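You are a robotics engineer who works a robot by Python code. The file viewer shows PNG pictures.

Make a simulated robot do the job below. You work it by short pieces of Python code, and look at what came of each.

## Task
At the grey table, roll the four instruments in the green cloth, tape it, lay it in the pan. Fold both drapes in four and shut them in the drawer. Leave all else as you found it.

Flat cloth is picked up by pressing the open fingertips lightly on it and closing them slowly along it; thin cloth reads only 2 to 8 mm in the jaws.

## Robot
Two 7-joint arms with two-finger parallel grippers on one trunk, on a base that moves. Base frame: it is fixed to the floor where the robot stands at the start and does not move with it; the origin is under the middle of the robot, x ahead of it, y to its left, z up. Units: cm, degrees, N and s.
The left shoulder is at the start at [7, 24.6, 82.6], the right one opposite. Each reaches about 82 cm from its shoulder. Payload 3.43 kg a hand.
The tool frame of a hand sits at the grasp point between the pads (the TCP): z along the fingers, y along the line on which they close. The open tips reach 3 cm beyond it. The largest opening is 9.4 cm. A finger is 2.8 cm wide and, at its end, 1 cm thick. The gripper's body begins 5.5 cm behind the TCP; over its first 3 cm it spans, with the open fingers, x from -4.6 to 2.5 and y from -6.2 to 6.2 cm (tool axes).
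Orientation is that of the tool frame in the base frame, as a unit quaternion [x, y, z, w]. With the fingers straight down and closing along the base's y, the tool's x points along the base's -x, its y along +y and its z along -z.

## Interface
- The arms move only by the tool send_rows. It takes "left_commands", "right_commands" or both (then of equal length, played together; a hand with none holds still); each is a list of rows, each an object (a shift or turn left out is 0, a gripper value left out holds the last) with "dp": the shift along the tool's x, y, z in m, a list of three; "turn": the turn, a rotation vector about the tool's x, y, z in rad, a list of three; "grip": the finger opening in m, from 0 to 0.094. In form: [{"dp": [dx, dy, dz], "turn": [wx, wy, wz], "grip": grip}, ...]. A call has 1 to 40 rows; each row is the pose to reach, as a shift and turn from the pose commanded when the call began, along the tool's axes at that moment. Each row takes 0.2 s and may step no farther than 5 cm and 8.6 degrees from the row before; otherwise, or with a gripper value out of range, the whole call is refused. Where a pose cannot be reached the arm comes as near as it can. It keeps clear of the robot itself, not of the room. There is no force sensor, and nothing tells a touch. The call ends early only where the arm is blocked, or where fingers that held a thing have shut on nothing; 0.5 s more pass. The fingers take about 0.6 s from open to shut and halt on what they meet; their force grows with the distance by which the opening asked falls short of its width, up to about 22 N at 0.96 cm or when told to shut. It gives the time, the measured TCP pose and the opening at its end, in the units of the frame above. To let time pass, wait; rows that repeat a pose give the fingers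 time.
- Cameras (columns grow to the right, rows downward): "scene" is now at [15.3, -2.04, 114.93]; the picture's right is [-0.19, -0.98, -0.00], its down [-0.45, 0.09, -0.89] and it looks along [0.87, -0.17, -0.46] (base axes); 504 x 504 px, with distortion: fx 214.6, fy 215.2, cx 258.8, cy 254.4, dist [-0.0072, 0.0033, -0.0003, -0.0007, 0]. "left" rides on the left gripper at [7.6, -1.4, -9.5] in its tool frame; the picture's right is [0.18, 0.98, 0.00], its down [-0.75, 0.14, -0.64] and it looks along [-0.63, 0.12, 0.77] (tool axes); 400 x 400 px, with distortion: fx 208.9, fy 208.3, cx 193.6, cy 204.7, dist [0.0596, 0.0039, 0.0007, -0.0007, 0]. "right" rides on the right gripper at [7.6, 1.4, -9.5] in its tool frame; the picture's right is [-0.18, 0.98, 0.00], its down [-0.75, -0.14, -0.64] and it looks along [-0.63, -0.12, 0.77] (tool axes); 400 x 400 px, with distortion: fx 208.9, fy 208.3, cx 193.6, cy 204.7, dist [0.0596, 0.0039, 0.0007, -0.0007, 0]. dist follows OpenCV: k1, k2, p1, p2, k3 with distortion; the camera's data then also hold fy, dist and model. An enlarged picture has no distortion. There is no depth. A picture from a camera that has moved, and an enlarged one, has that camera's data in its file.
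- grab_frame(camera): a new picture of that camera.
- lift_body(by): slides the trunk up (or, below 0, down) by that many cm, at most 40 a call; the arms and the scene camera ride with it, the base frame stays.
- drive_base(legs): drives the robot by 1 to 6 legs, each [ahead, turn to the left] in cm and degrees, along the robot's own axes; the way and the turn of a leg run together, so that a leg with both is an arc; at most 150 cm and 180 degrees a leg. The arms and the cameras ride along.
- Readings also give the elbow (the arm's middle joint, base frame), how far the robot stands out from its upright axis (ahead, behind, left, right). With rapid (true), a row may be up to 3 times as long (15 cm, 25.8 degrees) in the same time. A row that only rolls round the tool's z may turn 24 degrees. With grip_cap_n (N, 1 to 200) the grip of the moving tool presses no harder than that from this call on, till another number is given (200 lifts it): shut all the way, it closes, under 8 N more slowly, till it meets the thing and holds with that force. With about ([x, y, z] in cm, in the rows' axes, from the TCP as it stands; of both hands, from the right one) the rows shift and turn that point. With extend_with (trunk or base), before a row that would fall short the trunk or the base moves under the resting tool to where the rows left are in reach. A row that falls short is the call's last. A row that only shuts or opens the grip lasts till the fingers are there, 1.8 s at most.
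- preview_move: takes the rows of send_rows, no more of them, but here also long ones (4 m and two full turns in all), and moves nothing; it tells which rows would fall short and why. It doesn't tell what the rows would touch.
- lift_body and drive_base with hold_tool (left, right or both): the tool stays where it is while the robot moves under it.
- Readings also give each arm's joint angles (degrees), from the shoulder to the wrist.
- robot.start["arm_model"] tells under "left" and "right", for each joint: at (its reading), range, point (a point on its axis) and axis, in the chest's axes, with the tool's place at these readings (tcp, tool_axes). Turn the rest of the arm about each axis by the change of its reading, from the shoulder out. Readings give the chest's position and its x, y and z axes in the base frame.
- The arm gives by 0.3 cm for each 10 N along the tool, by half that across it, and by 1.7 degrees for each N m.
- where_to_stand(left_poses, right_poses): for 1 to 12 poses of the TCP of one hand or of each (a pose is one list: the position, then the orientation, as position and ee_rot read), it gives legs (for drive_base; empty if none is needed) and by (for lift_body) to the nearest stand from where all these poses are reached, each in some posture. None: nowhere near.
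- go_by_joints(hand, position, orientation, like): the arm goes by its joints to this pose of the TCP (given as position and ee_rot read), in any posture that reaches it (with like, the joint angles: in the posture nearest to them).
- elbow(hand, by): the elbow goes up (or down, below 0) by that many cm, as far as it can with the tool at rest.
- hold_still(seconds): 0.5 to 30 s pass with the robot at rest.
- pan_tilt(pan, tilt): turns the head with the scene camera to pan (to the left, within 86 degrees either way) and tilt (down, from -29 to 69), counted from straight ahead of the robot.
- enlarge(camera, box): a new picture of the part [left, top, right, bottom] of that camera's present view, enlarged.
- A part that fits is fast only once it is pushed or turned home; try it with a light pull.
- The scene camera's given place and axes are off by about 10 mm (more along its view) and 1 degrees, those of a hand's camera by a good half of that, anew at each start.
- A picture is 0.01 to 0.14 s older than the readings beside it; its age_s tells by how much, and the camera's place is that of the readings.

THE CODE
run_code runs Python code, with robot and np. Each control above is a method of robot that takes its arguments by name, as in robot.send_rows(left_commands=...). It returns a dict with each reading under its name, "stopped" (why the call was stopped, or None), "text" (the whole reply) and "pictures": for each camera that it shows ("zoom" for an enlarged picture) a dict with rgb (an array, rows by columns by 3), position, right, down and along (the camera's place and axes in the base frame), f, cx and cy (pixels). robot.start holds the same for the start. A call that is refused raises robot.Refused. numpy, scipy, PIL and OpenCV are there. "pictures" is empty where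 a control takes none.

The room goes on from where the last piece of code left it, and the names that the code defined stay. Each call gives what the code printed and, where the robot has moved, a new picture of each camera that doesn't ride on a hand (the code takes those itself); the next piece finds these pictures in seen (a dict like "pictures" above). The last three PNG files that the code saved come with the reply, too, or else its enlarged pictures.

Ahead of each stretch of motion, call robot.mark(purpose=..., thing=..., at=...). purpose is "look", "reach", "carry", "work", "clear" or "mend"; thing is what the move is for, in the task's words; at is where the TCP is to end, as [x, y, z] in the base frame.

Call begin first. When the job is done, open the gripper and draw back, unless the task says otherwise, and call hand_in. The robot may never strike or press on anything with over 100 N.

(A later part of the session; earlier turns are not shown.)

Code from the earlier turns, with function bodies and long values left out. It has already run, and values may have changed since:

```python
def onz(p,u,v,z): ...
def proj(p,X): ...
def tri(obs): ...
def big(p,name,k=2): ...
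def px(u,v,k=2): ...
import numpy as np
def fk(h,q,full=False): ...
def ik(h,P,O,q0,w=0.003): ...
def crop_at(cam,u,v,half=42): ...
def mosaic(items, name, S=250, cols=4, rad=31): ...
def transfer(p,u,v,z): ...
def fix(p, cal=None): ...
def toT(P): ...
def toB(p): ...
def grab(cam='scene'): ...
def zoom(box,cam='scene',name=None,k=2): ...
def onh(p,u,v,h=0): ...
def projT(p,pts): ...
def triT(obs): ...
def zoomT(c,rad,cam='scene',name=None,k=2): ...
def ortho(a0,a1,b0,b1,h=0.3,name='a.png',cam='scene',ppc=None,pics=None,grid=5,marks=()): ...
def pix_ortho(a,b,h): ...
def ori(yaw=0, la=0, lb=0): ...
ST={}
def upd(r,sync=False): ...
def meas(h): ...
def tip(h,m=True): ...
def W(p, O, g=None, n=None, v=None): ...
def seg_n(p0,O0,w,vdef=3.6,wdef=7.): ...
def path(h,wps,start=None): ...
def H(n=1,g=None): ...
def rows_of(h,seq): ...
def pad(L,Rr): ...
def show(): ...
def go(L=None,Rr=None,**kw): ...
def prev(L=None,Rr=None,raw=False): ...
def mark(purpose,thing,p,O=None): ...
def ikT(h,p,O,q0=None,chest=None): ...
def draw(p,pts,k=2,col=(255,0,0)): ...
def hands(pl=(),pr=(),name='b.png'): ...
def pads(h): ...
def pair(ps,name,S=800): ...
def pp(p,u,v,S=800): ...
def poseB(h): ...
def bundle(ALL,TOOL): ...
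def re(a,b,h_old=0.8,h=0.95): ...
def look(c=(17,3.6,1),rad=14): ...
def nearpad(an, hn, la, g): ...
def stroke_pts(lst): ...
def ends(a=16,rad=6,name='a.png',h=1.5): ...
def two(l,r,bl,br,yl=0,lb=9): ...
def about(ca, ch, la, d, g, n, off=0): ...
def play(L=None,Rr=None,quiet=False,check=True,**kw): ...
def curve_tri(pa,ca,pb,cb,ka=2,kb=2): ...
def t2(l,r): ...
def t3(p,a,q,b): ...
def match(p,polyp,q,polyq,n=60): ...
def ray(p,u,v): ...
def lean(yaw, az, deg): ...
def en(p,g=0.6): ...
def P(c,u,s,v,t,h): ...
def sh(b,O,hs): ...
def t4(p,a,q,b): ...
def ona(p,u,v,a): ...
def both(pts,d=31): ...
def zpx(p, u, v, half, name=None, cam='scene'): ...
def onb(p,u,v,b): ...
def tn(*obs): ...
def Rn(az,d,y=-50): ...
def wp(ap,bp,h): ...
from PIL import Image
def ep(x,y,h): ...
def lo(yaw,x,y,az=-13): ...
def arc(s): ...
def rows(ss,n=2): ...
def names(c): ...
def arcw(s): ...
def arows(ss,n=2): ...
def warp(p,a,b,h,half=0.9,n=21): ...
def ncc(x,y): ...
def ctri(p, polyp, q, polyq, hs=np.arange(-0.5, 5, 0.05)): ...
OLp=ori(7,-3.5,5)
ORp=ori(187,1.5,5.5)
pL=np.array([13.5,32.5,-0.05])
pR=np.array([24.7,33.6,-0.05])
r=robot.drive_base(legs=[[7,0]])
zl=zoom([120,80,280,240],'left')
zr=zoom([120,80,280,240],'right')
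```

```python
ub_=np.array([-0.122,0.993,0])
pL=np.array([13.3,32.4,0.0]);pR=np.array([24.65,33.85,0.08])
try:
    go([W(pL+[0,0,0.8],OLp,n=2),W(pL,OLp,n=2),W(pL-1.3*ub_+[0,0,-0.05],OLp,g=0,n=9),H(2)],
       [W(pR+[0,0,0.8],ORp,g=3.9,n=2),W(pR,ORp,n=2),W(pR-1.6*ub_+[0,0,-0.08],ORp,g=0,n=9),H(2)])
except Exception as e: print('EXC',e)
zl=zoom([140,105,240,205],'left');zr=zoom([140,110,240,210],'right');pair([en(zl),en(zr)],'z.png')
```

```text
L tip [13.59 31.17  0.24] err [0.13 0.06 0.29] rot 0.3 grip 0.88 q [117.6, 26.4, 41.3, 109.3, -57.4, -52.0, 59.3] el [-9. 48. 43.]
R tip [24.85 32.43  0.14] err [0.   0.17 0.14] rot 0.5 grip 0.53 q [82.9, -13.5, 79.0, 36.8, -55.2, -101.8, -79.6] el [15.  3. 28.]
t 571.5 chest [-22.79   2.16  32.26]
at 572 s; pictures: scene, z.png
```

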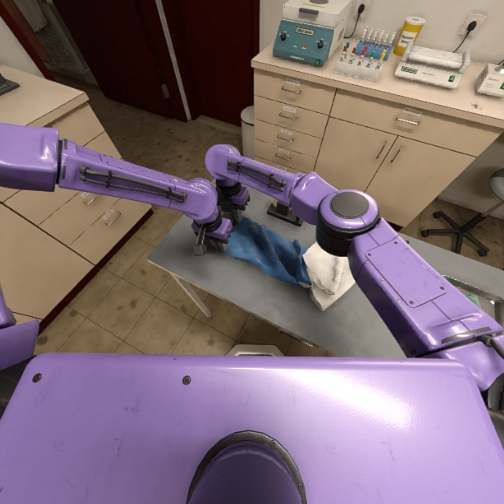

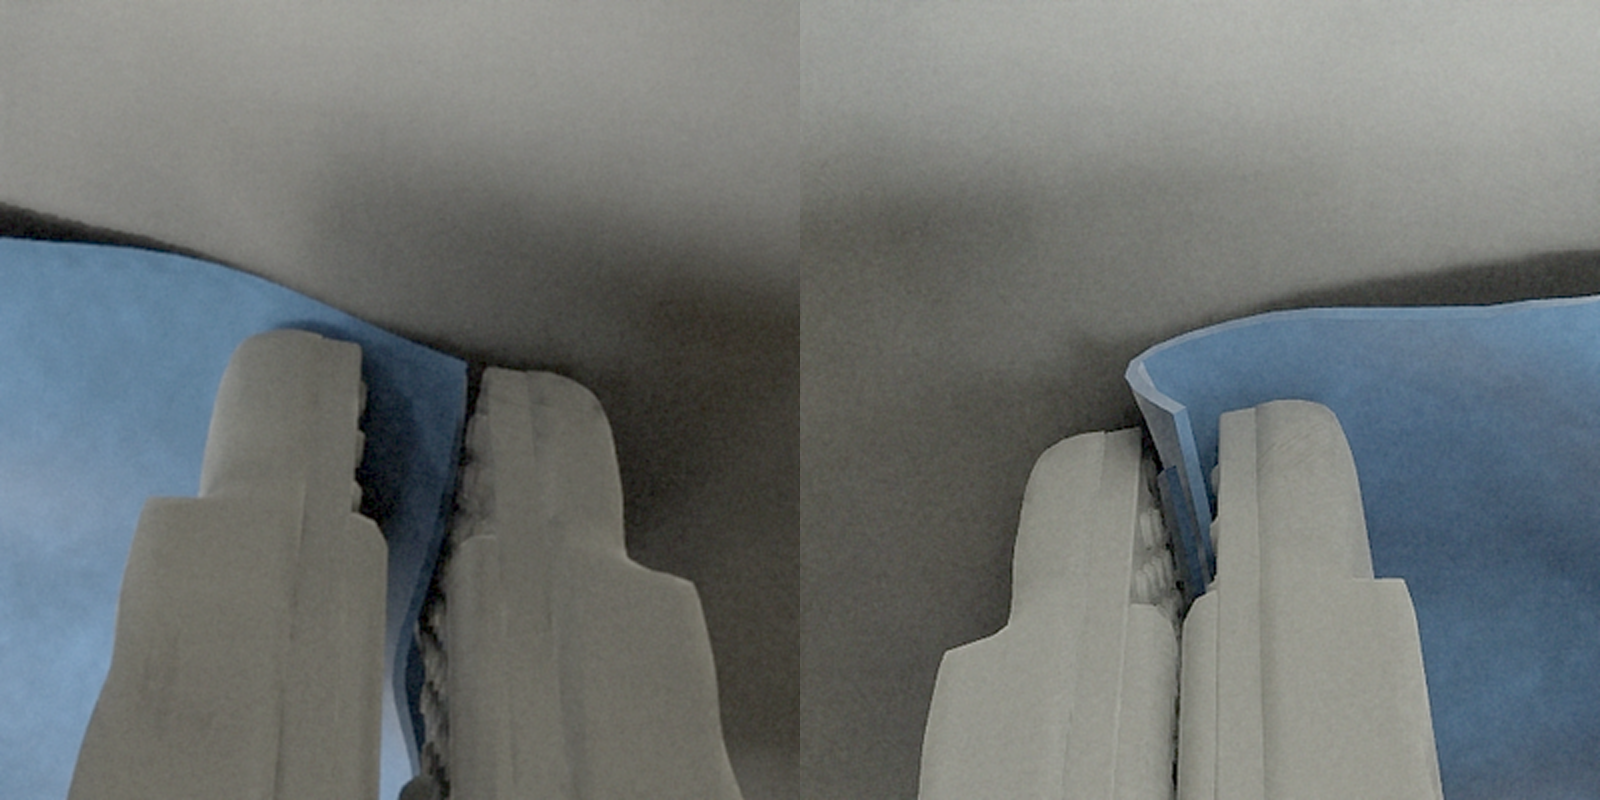

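```python
peL=pL-1.3*ub_+[0,0,-0.05]
try:
    go([W(peL+[0,0,0.42]-0.1*ub_,ori(7,-2,-14),n=4),H(1)],None)
except Exception as e: print('EXC',e)
zl=zoom([140,105,240,205],'left');pair([en(zl)],'z.png')
```

```text
L tip [13.6  31.04  0.62] err [0.13 0.03 0.25] rot 0.1 grip 0.73 q [123.4, 7.9, 37.8, 108.8, -59.5, -59.1, 78.8] el [-5. 40. 46.]
R tip [24.86 32.39  0.14] err [0.01 0.12 0.14] rot 0.5 grip 0.53 q [82.8, -13.5, 79.0, 36.8, -55.2, -101.8, -79.5] el [15.  3. 28.]
t 572.9 chest [-22.79   2.13  32.26]
at 573 s; pictures: scene, z.png
```

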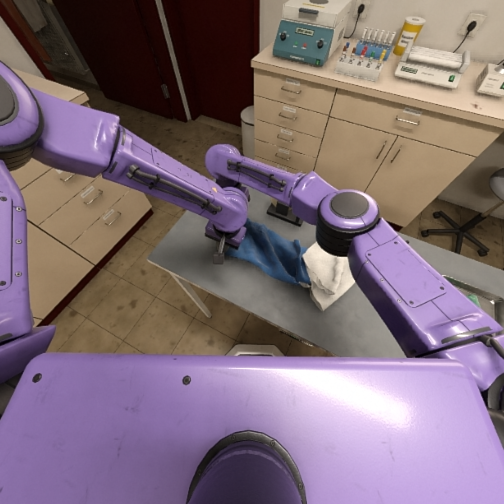

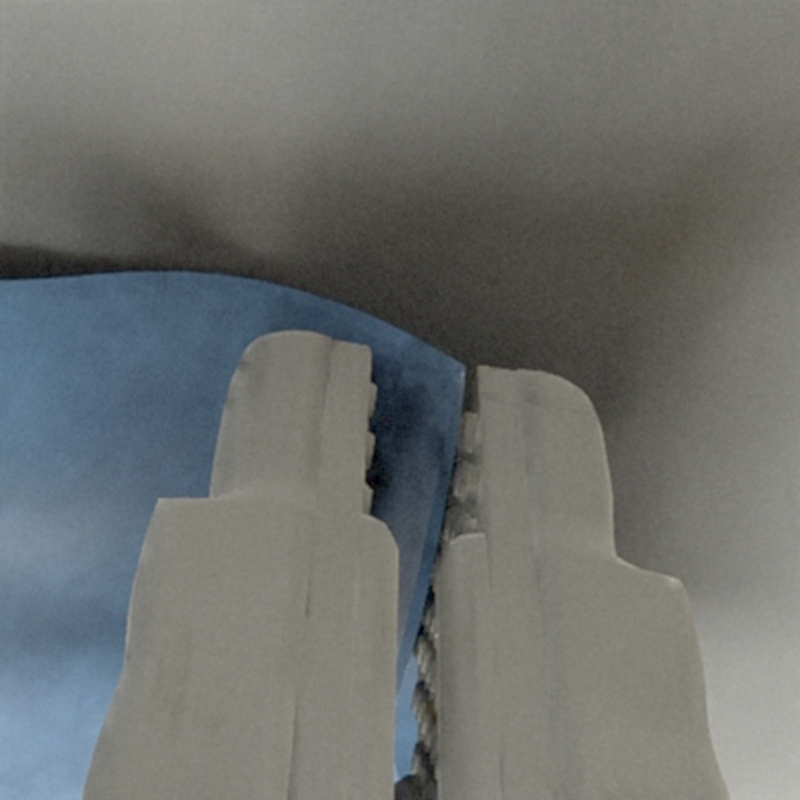

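```python
try:
    go([W(peL+[0,0,0.62]-0.1*ub_,ori(7,-1,-28),n=3),H(1)],None)
except Exception as e: print('EXC',e)
zl=zoom([140,105,240,205],'left');pair([en(zl)],'z.png')
```

```text
L tip [13.62 30.91  0.74] err [ 0.15 -0.1   0.17] rot 0.2 grip 0.29 q [124.2, -5.3, 36.5, 105.5, -56.3, -67.7, 89.0] el [-2. 34. 46.]
R tip [24.87 32.36  0.15] err [0.03 0.1  0.15] rot 0.5 grip 0.51 q [82.7, -13.5, 78.9, 36.7, -55.2, -101.8, -79.6] el [15.  3. 28.]
t 573.9 chest [-22.73   2.08  32.38]
at 574 s; pictures: scene, z.png
```

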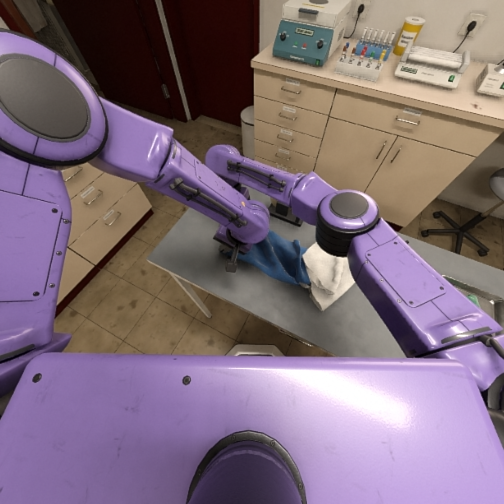

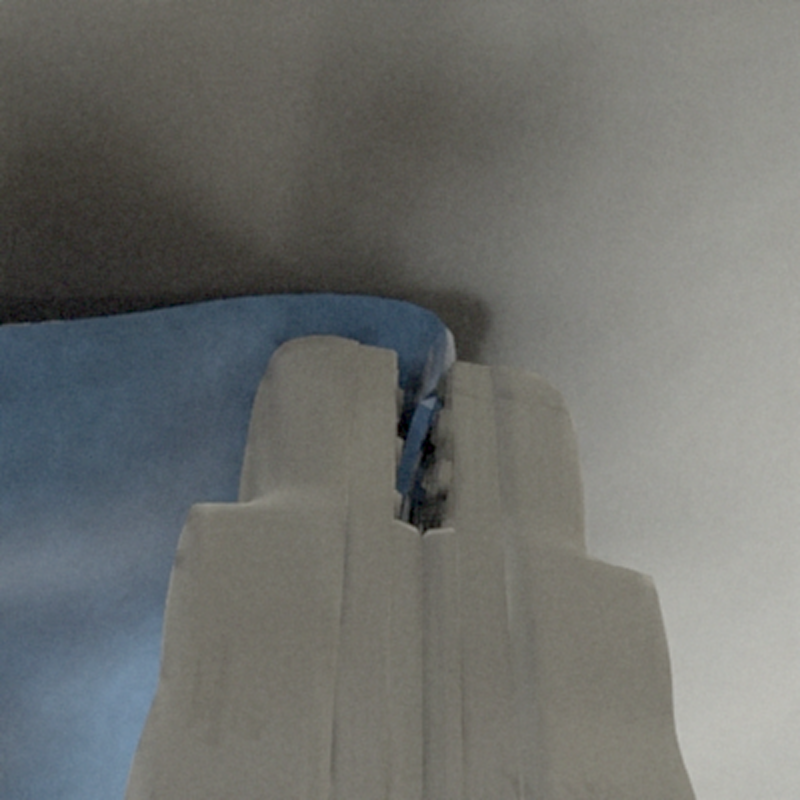

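```python
bL0=np.array([13.46,31.0,0.6]);bR0=np.array([24.84,32.26,0.0]);bL1=np.array([14.2,5.9,4.6]);bR1=np.array([24.1,10.0,4.6])
def arcb(s):
    k=(1-np.cos(np.pi*s))/2;az=7+16*k
    l=bL0+(bL1-bL0)*k+[0,0,8.3*np.sin(np.pi*s)];r=bR0+(bR1-bR0)*k+[0,0,7.6*np.sin(np.pi*s)]
    yl=np.interp(s,[0,.3,1],[-28,-12,-10]);yr=np.interp(s,[0,.4,1],[5.5,-10,-14])
    return l,lo(az,np.interp(s,[0,.2,1],[-4,-5,-6]),yl,az),r,lo(az+180,np.interp(s,[0,.2,1],[2,4,4]),yr,az)
def brows(ss,n=2):
    A=[arcb(s) for s in ss];return [W(a[0],a[1],n=n) for a in A],[W(a[2],a[3],n=n) for a in A]
t=prev(*brows([.1,.2,.3,.4,.5,.6,.7,.8,.9,1]))['text']
if 'short' not in t:
    mark('work','blue drape',bL1,arcb(1)[1])
    try: go(*brows([.1,.2,.3,.4,.5,.6]))
    except Exception as e: print('EXC',e)
    pl,pr=hands(name='b.png')
```

```text
20 rows: every row is in reach
L tip [14.09 14.69 10.96] err [ 0.14  0.12 -0.15] rot 0.1 grip 0.29 q [135.6, -8.2, 55.6, 102.2, -32.0, -71.5, 95.2] el [-5. 31. 51.]
R tip [24.49 17.82 10.1 ] err [ 0.14  0.13 -0.14] rot 0.5 grip 0.26 q [91.5, 35.6, 87.2, 98.6, -53.4, -94.3, -81.0] el [ 23. -19.  33.]
t 577.0 chest [-22.63   2.26  32.35]
at 577 s; pictures: scene, b.png
```

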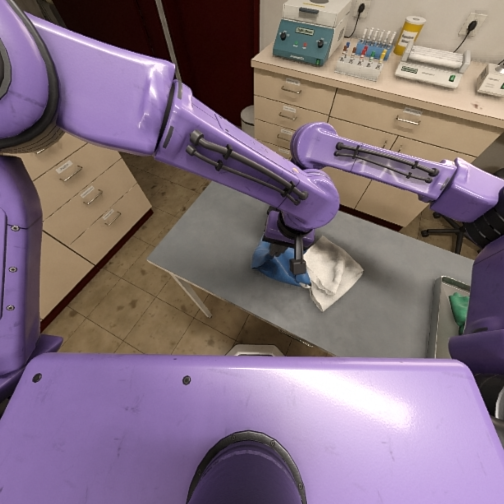

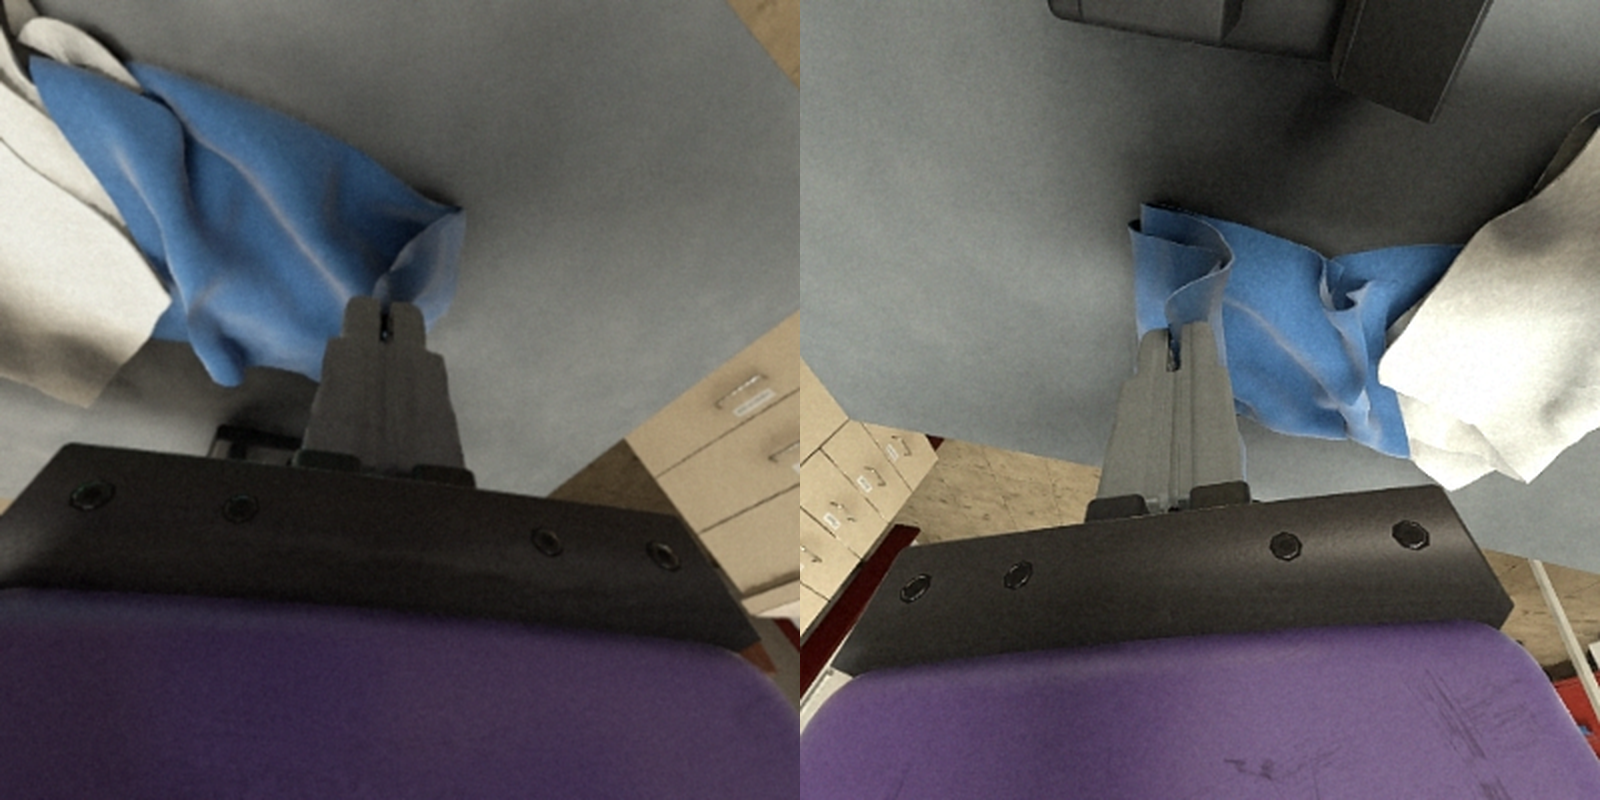

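```python
try: go(*brows([.7,.8,.9,1]))
except Exception as e: print('EXC',e)
pl,pr=hands(name='b.png')
zl=zoom([110,60,290,240],'left');zr=zoom([100,70,280,250],'right');pair([en(zl),en(zr)],'z.png')
```

```text
L tip [14.32  6.    4.47] err [ 0.12  0.1  -0.13] rot 0.4 grip 0.29 q [114.8, -17.7, 63.2, 89.7, -44.7, -81.2, 117.1] el [ 0. 28. 42.]
R tip [24.24 10.03  4.52] err [ 0.14  0.03 -0.08] rot 0.5 grip 0.26 q [84.0, 51.2, 86.5, 109.7, -60.4, -87.6, -93.9] el [ 22. -27.  30.]
t 579.4 chest [-22.64   2.18  32.26]
at 579 s; pictures: scene, b.png, z.png
```

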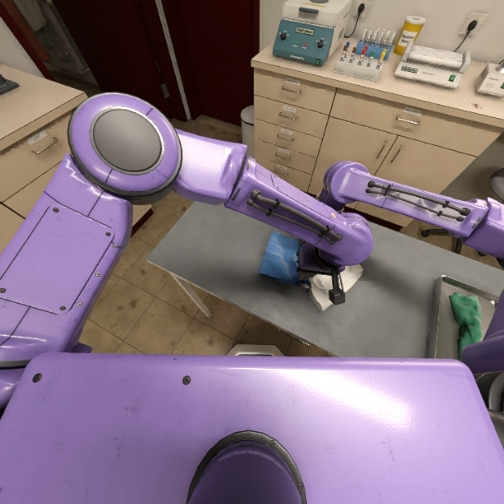

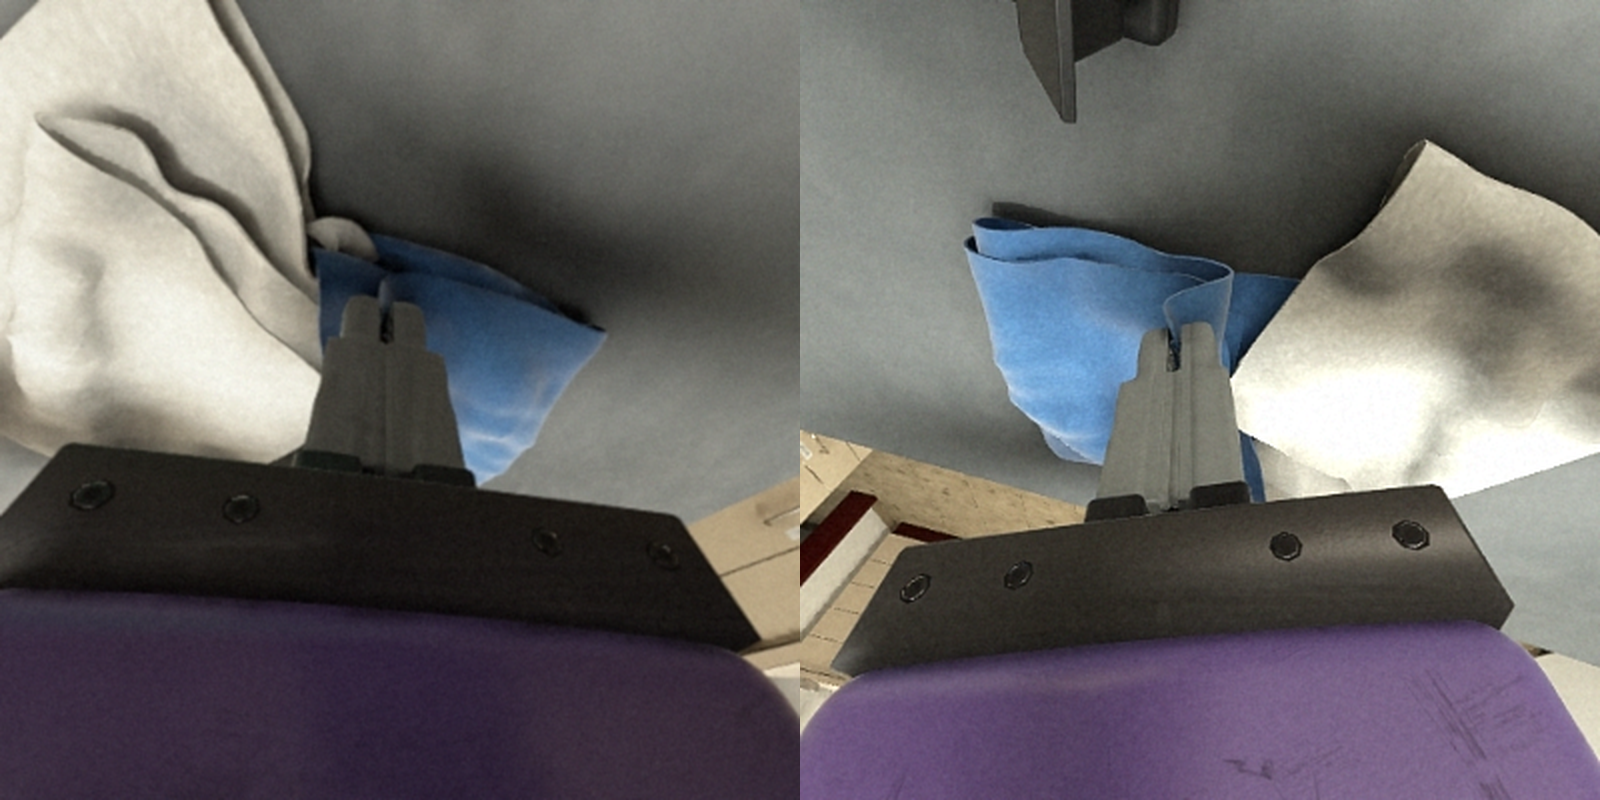

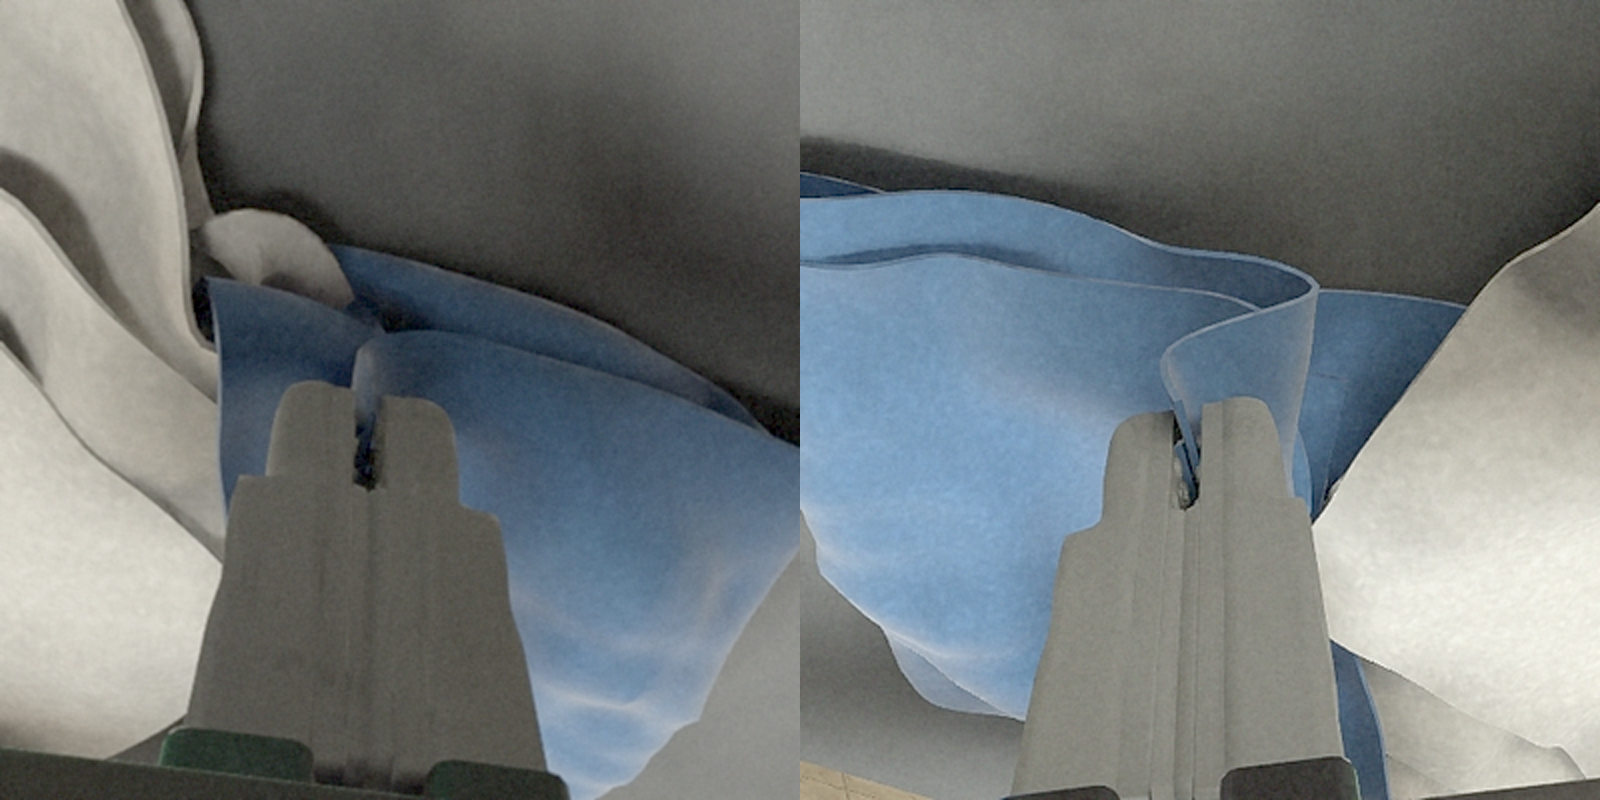

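```python
_,OL,_,OR=arcb(1)
OR2=lo(195,4,-18,15)
try:
    go([W([13.5,5.3,4.1],OL,n=3),W([13.4,4.9,4.2],lo(23,-7,-6,23),g=2.4,n=3),W([12.5,5.5,8],lo(23,-8,0,23),n=3)],
       [W([24.0,8.4,4.9],lo(199,4,-16,19),n=3),W([23.7,7.2,4.8],OR2,n=3),W([23.5,6.8,4.3],OR2,n=3)])
except Exception as e: print('EXC',e)
pl,pr=hands(name='b.png')
```

```text
L tip [12.67  5.6   7.9 ] err [ 0.17  0.1  -0.1 ] rot 0.2 grip 2.4 q [120.2, -8.7, 67.4, 103.2, -52.2, -71.6, 120.3] el [-1. 32. 45.]
R tip [23.69  6.89  4.2 ] err [ 0.19  0.09 -0.1 ] rot 0.3 grip 0.26 q [82.4, 61.3, 86.3, 117.0, -63.5, -80.3, -92.2] el [ 19. -32.  30.]
t 581.6 chest [-22.65   2.2   32.25]
at 582 s; pictures: scene, b.png
```

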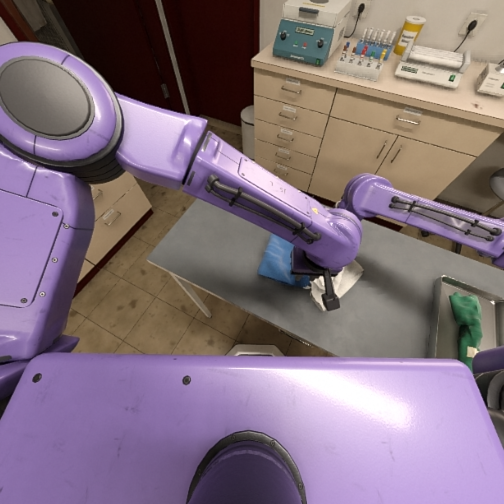

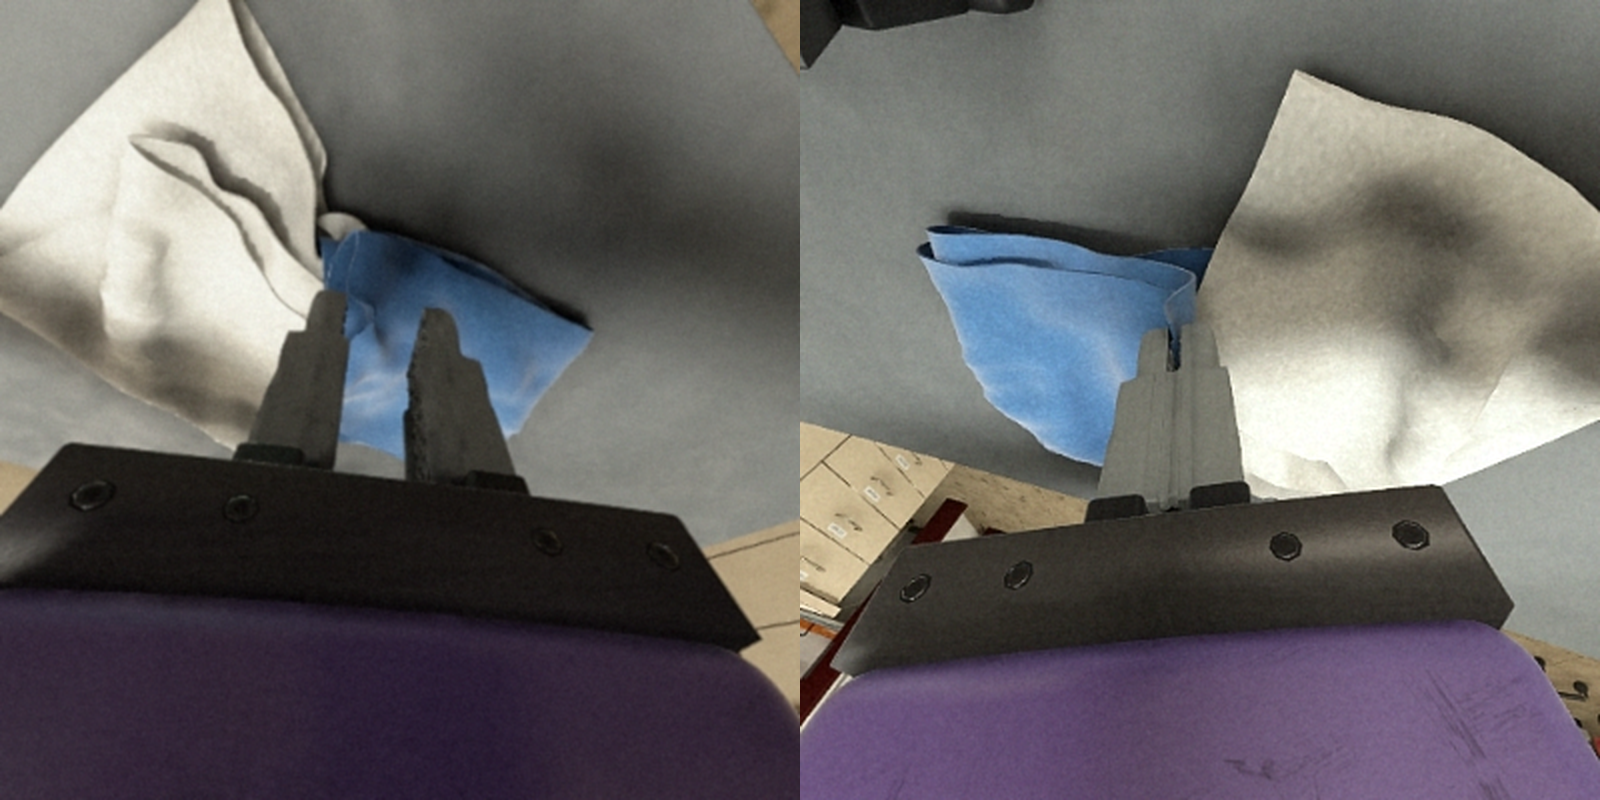

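```python
mark('clear','blue drape',[18,-10,13],lo(130,0,-10,0))
try:
    go([W([11,9,11],lo(20,-8,3,20),n=3),W([8,18,13],lo(10,-10,6,0),g=3.5,n=6),H(7)],
       [W([23.7,5.6,4.3],OR2,g=2.4,n=3),W([24.1,3.2,4.4],OR2,n=2),W([24,2,8],OR2,n=2),W([20,-11,13],lo(135,0,-10,0),g=3.5,n=9)])
except Exception as e: print('EXC',e)
pl,pr=hands(name='b.png');ortho(2,36,-16,28,1.2,'o.png');
```

```text
L tip [ 8.19 18.06 12.88] err [ 0.19  0.06 -0.12] rot 0.3 grip 3.61 q [121.7, 29.3, 68.0, 129.7, -59.6, -70.4, 98.1] el [-11.  48.  45.]
R tip [ 20.22 -10.93  12.93] err [ 0.22  0.07 -0.07] rot 0.3 grip 3.56 q [92.7, 100.8, 92.4, 142.3, -50.7, -102.0, -36.1] el [  4. -44.  32.]
t 585.4 chest [-22.61   2.21  32.38]
o.png: a=36-y/29.41, b=28-x/29.41
at 585 s; pictures: scene, b.png, o.png
```

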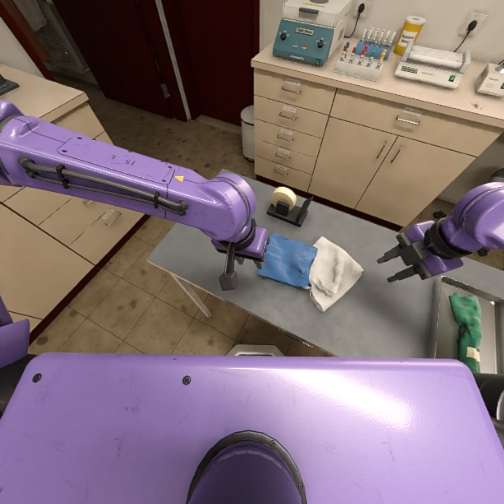

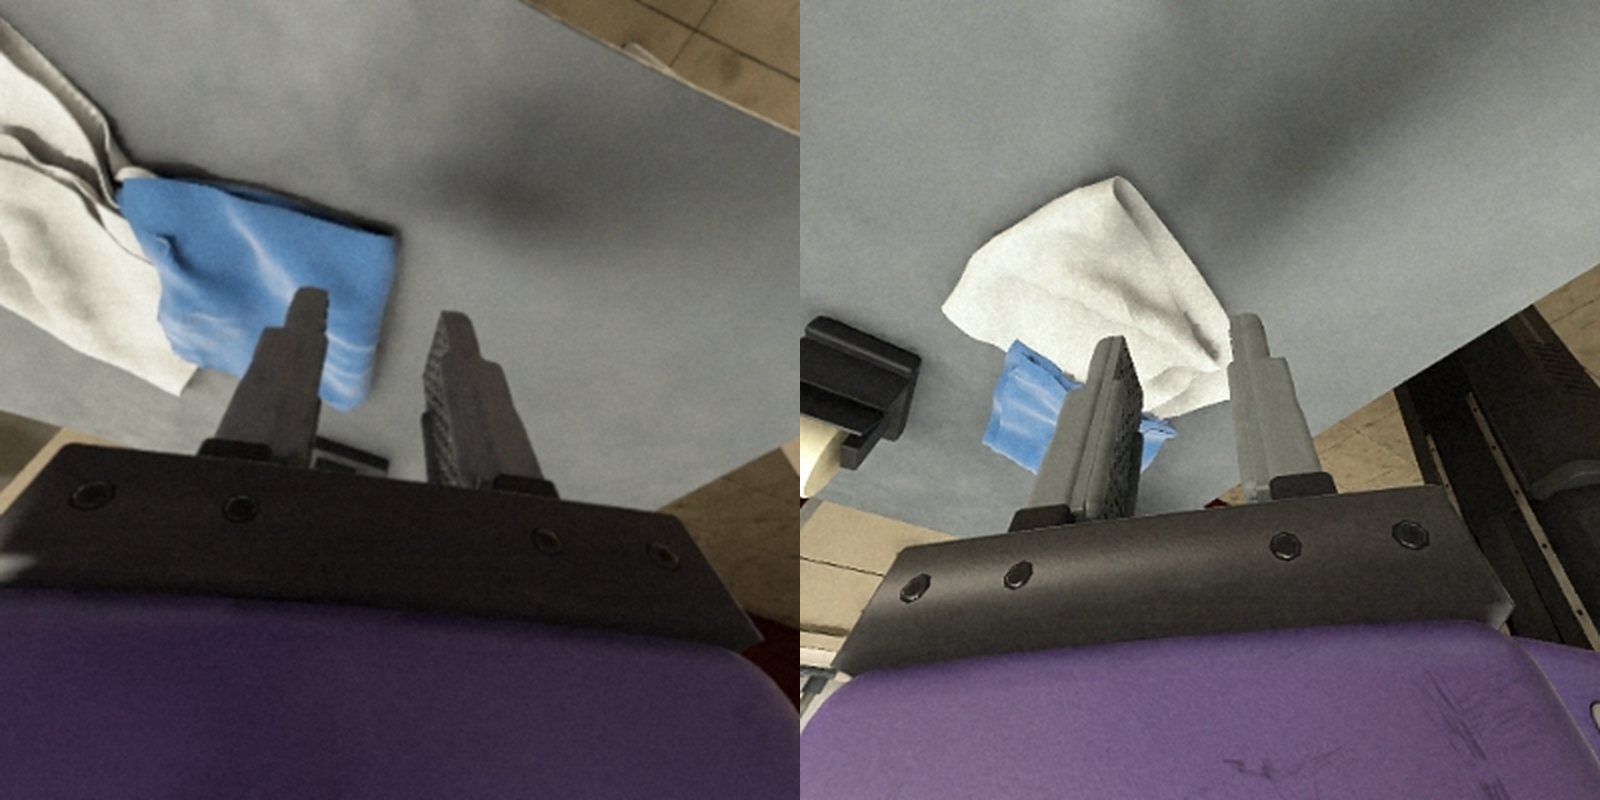

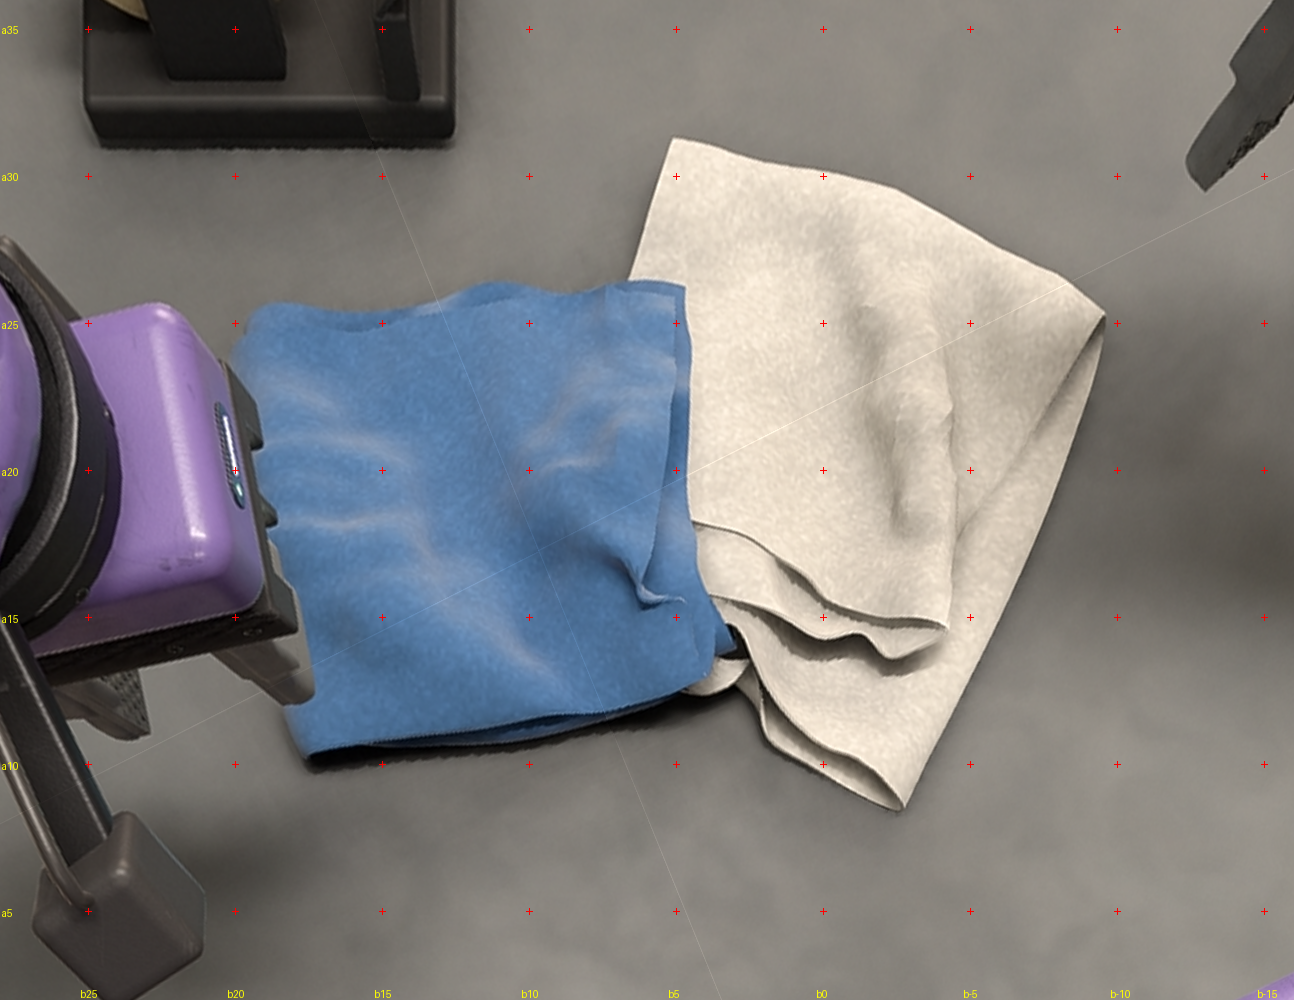

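```python
print(toT(np.array([0,0,0.])),ST['robot x, y, heading'])
mark('reach','drawer',[-10,-28,13],None)
r=robot.drive_base(legs=[[-31,-25]]);print(r['stopped']);upd(r,True);show();print(ST['robot x, y, heading'])
p=grab('scene');Image.fromarray(p['rgb']).resize((1008,1008),Image.LANCZOS).save('s.png')
zd=zoomT([-1,0,-6],12,'scene','z1.png')
pl,pr=hands(name='b.png')
```

```text
[-61.56  -1.9  -85.1 ] [38.76, -4.49, 13.4]
None
L tip [-18.47  -3.67  12.83] err [0. 0. 0.] rot 0.0 grip 3.61 q [121.6, 29.4, 67.9, 129.6, -59.3, -70.4, 97.8] el [-23.  32.  45.]
R tip [-20.01 -35.07  12.9 ] err [0. 0. 0.] rot 0.0 grip 3.56 q [92.8, 100.8, 92.3, 142.3, -50.9, -101.8, -36.4] el [-49. -58.  32.]
t 588.2 chest [-53.08  -4.81  32.38]
[7.52, -4.51, -11.9]
at 588 s; pictures: scene, s.png, z1.png, b.png
```

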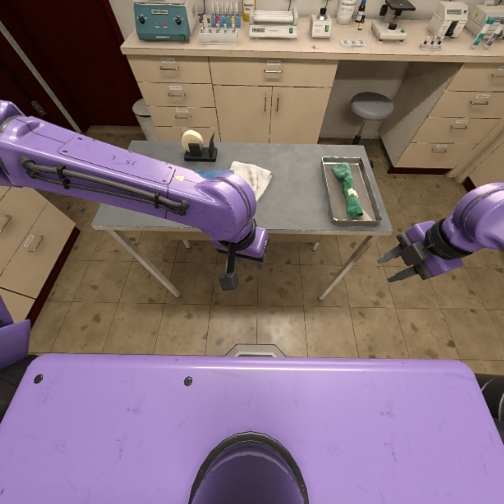

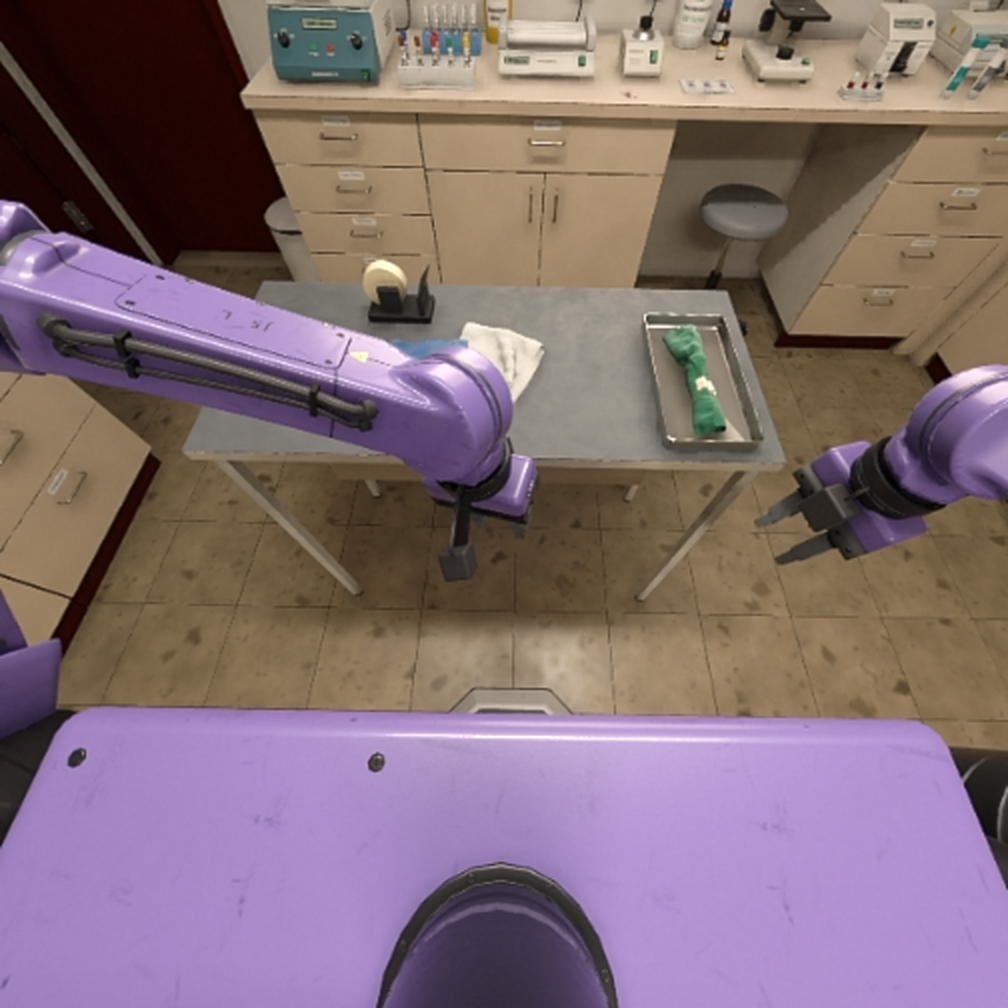

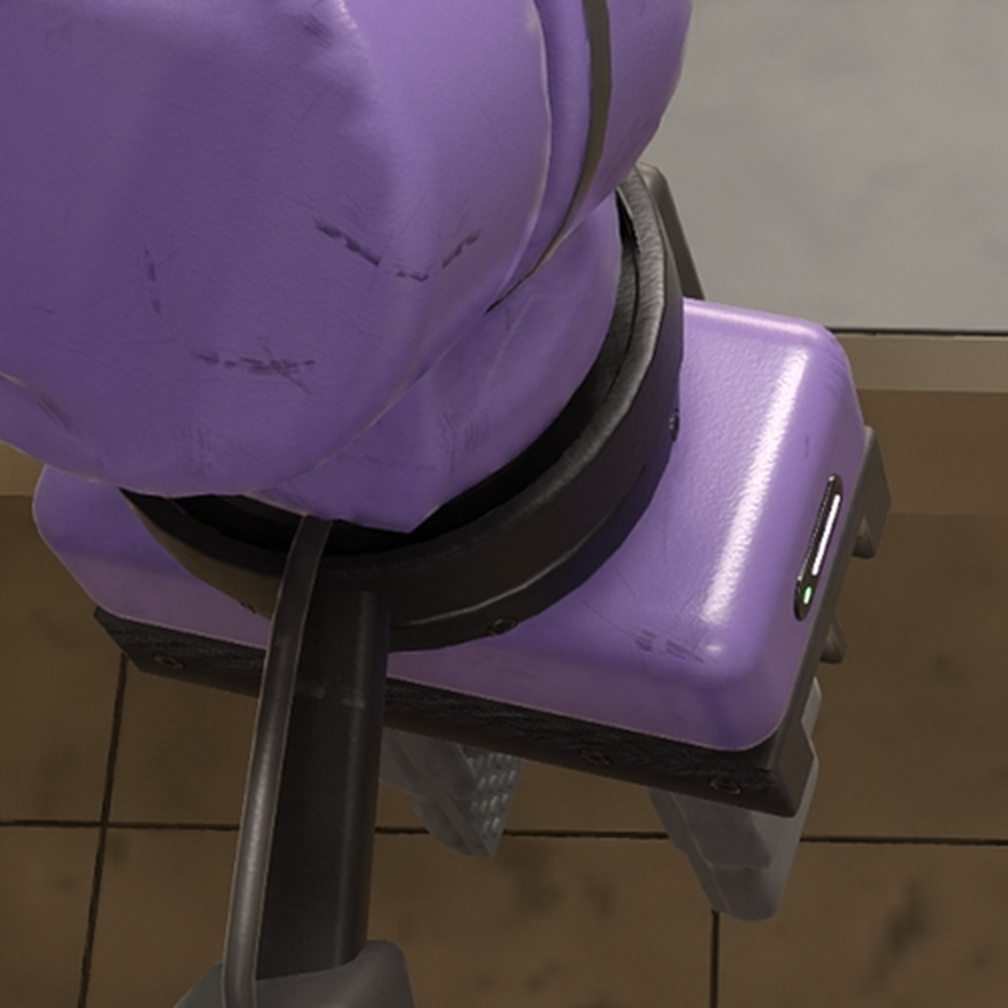

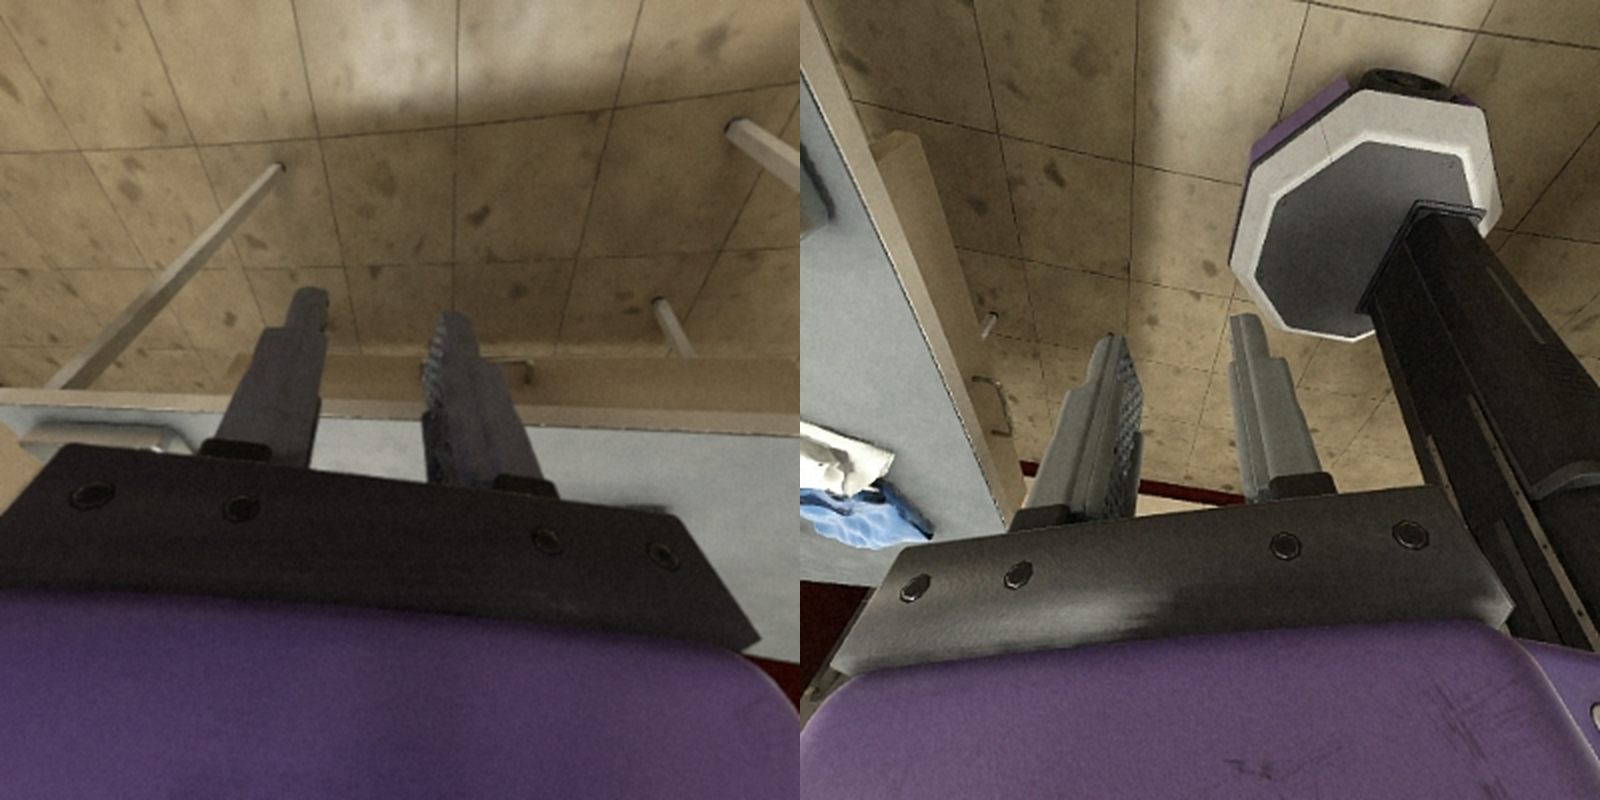

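```python
zl=zoom([215,160,285,230],'left');zr=zoom([65,170,135,240],'right');pair([en(zl),en(zr)],'z.png')
zl2=zoom([100,150,170,220],'left');zr2=zoom([15,40,85,110],'right');pair([en(zl2),en(zr2)],'z2.png')
zs=zoomT([0,-27,-5],7,'scene');zs2=zoomT([0,27,-5],7,'scene');pair([en(zs2),en(zs)],'z3.png')
```

```text
at 588 s; pictures: z.png, z2.png, z3.png
```

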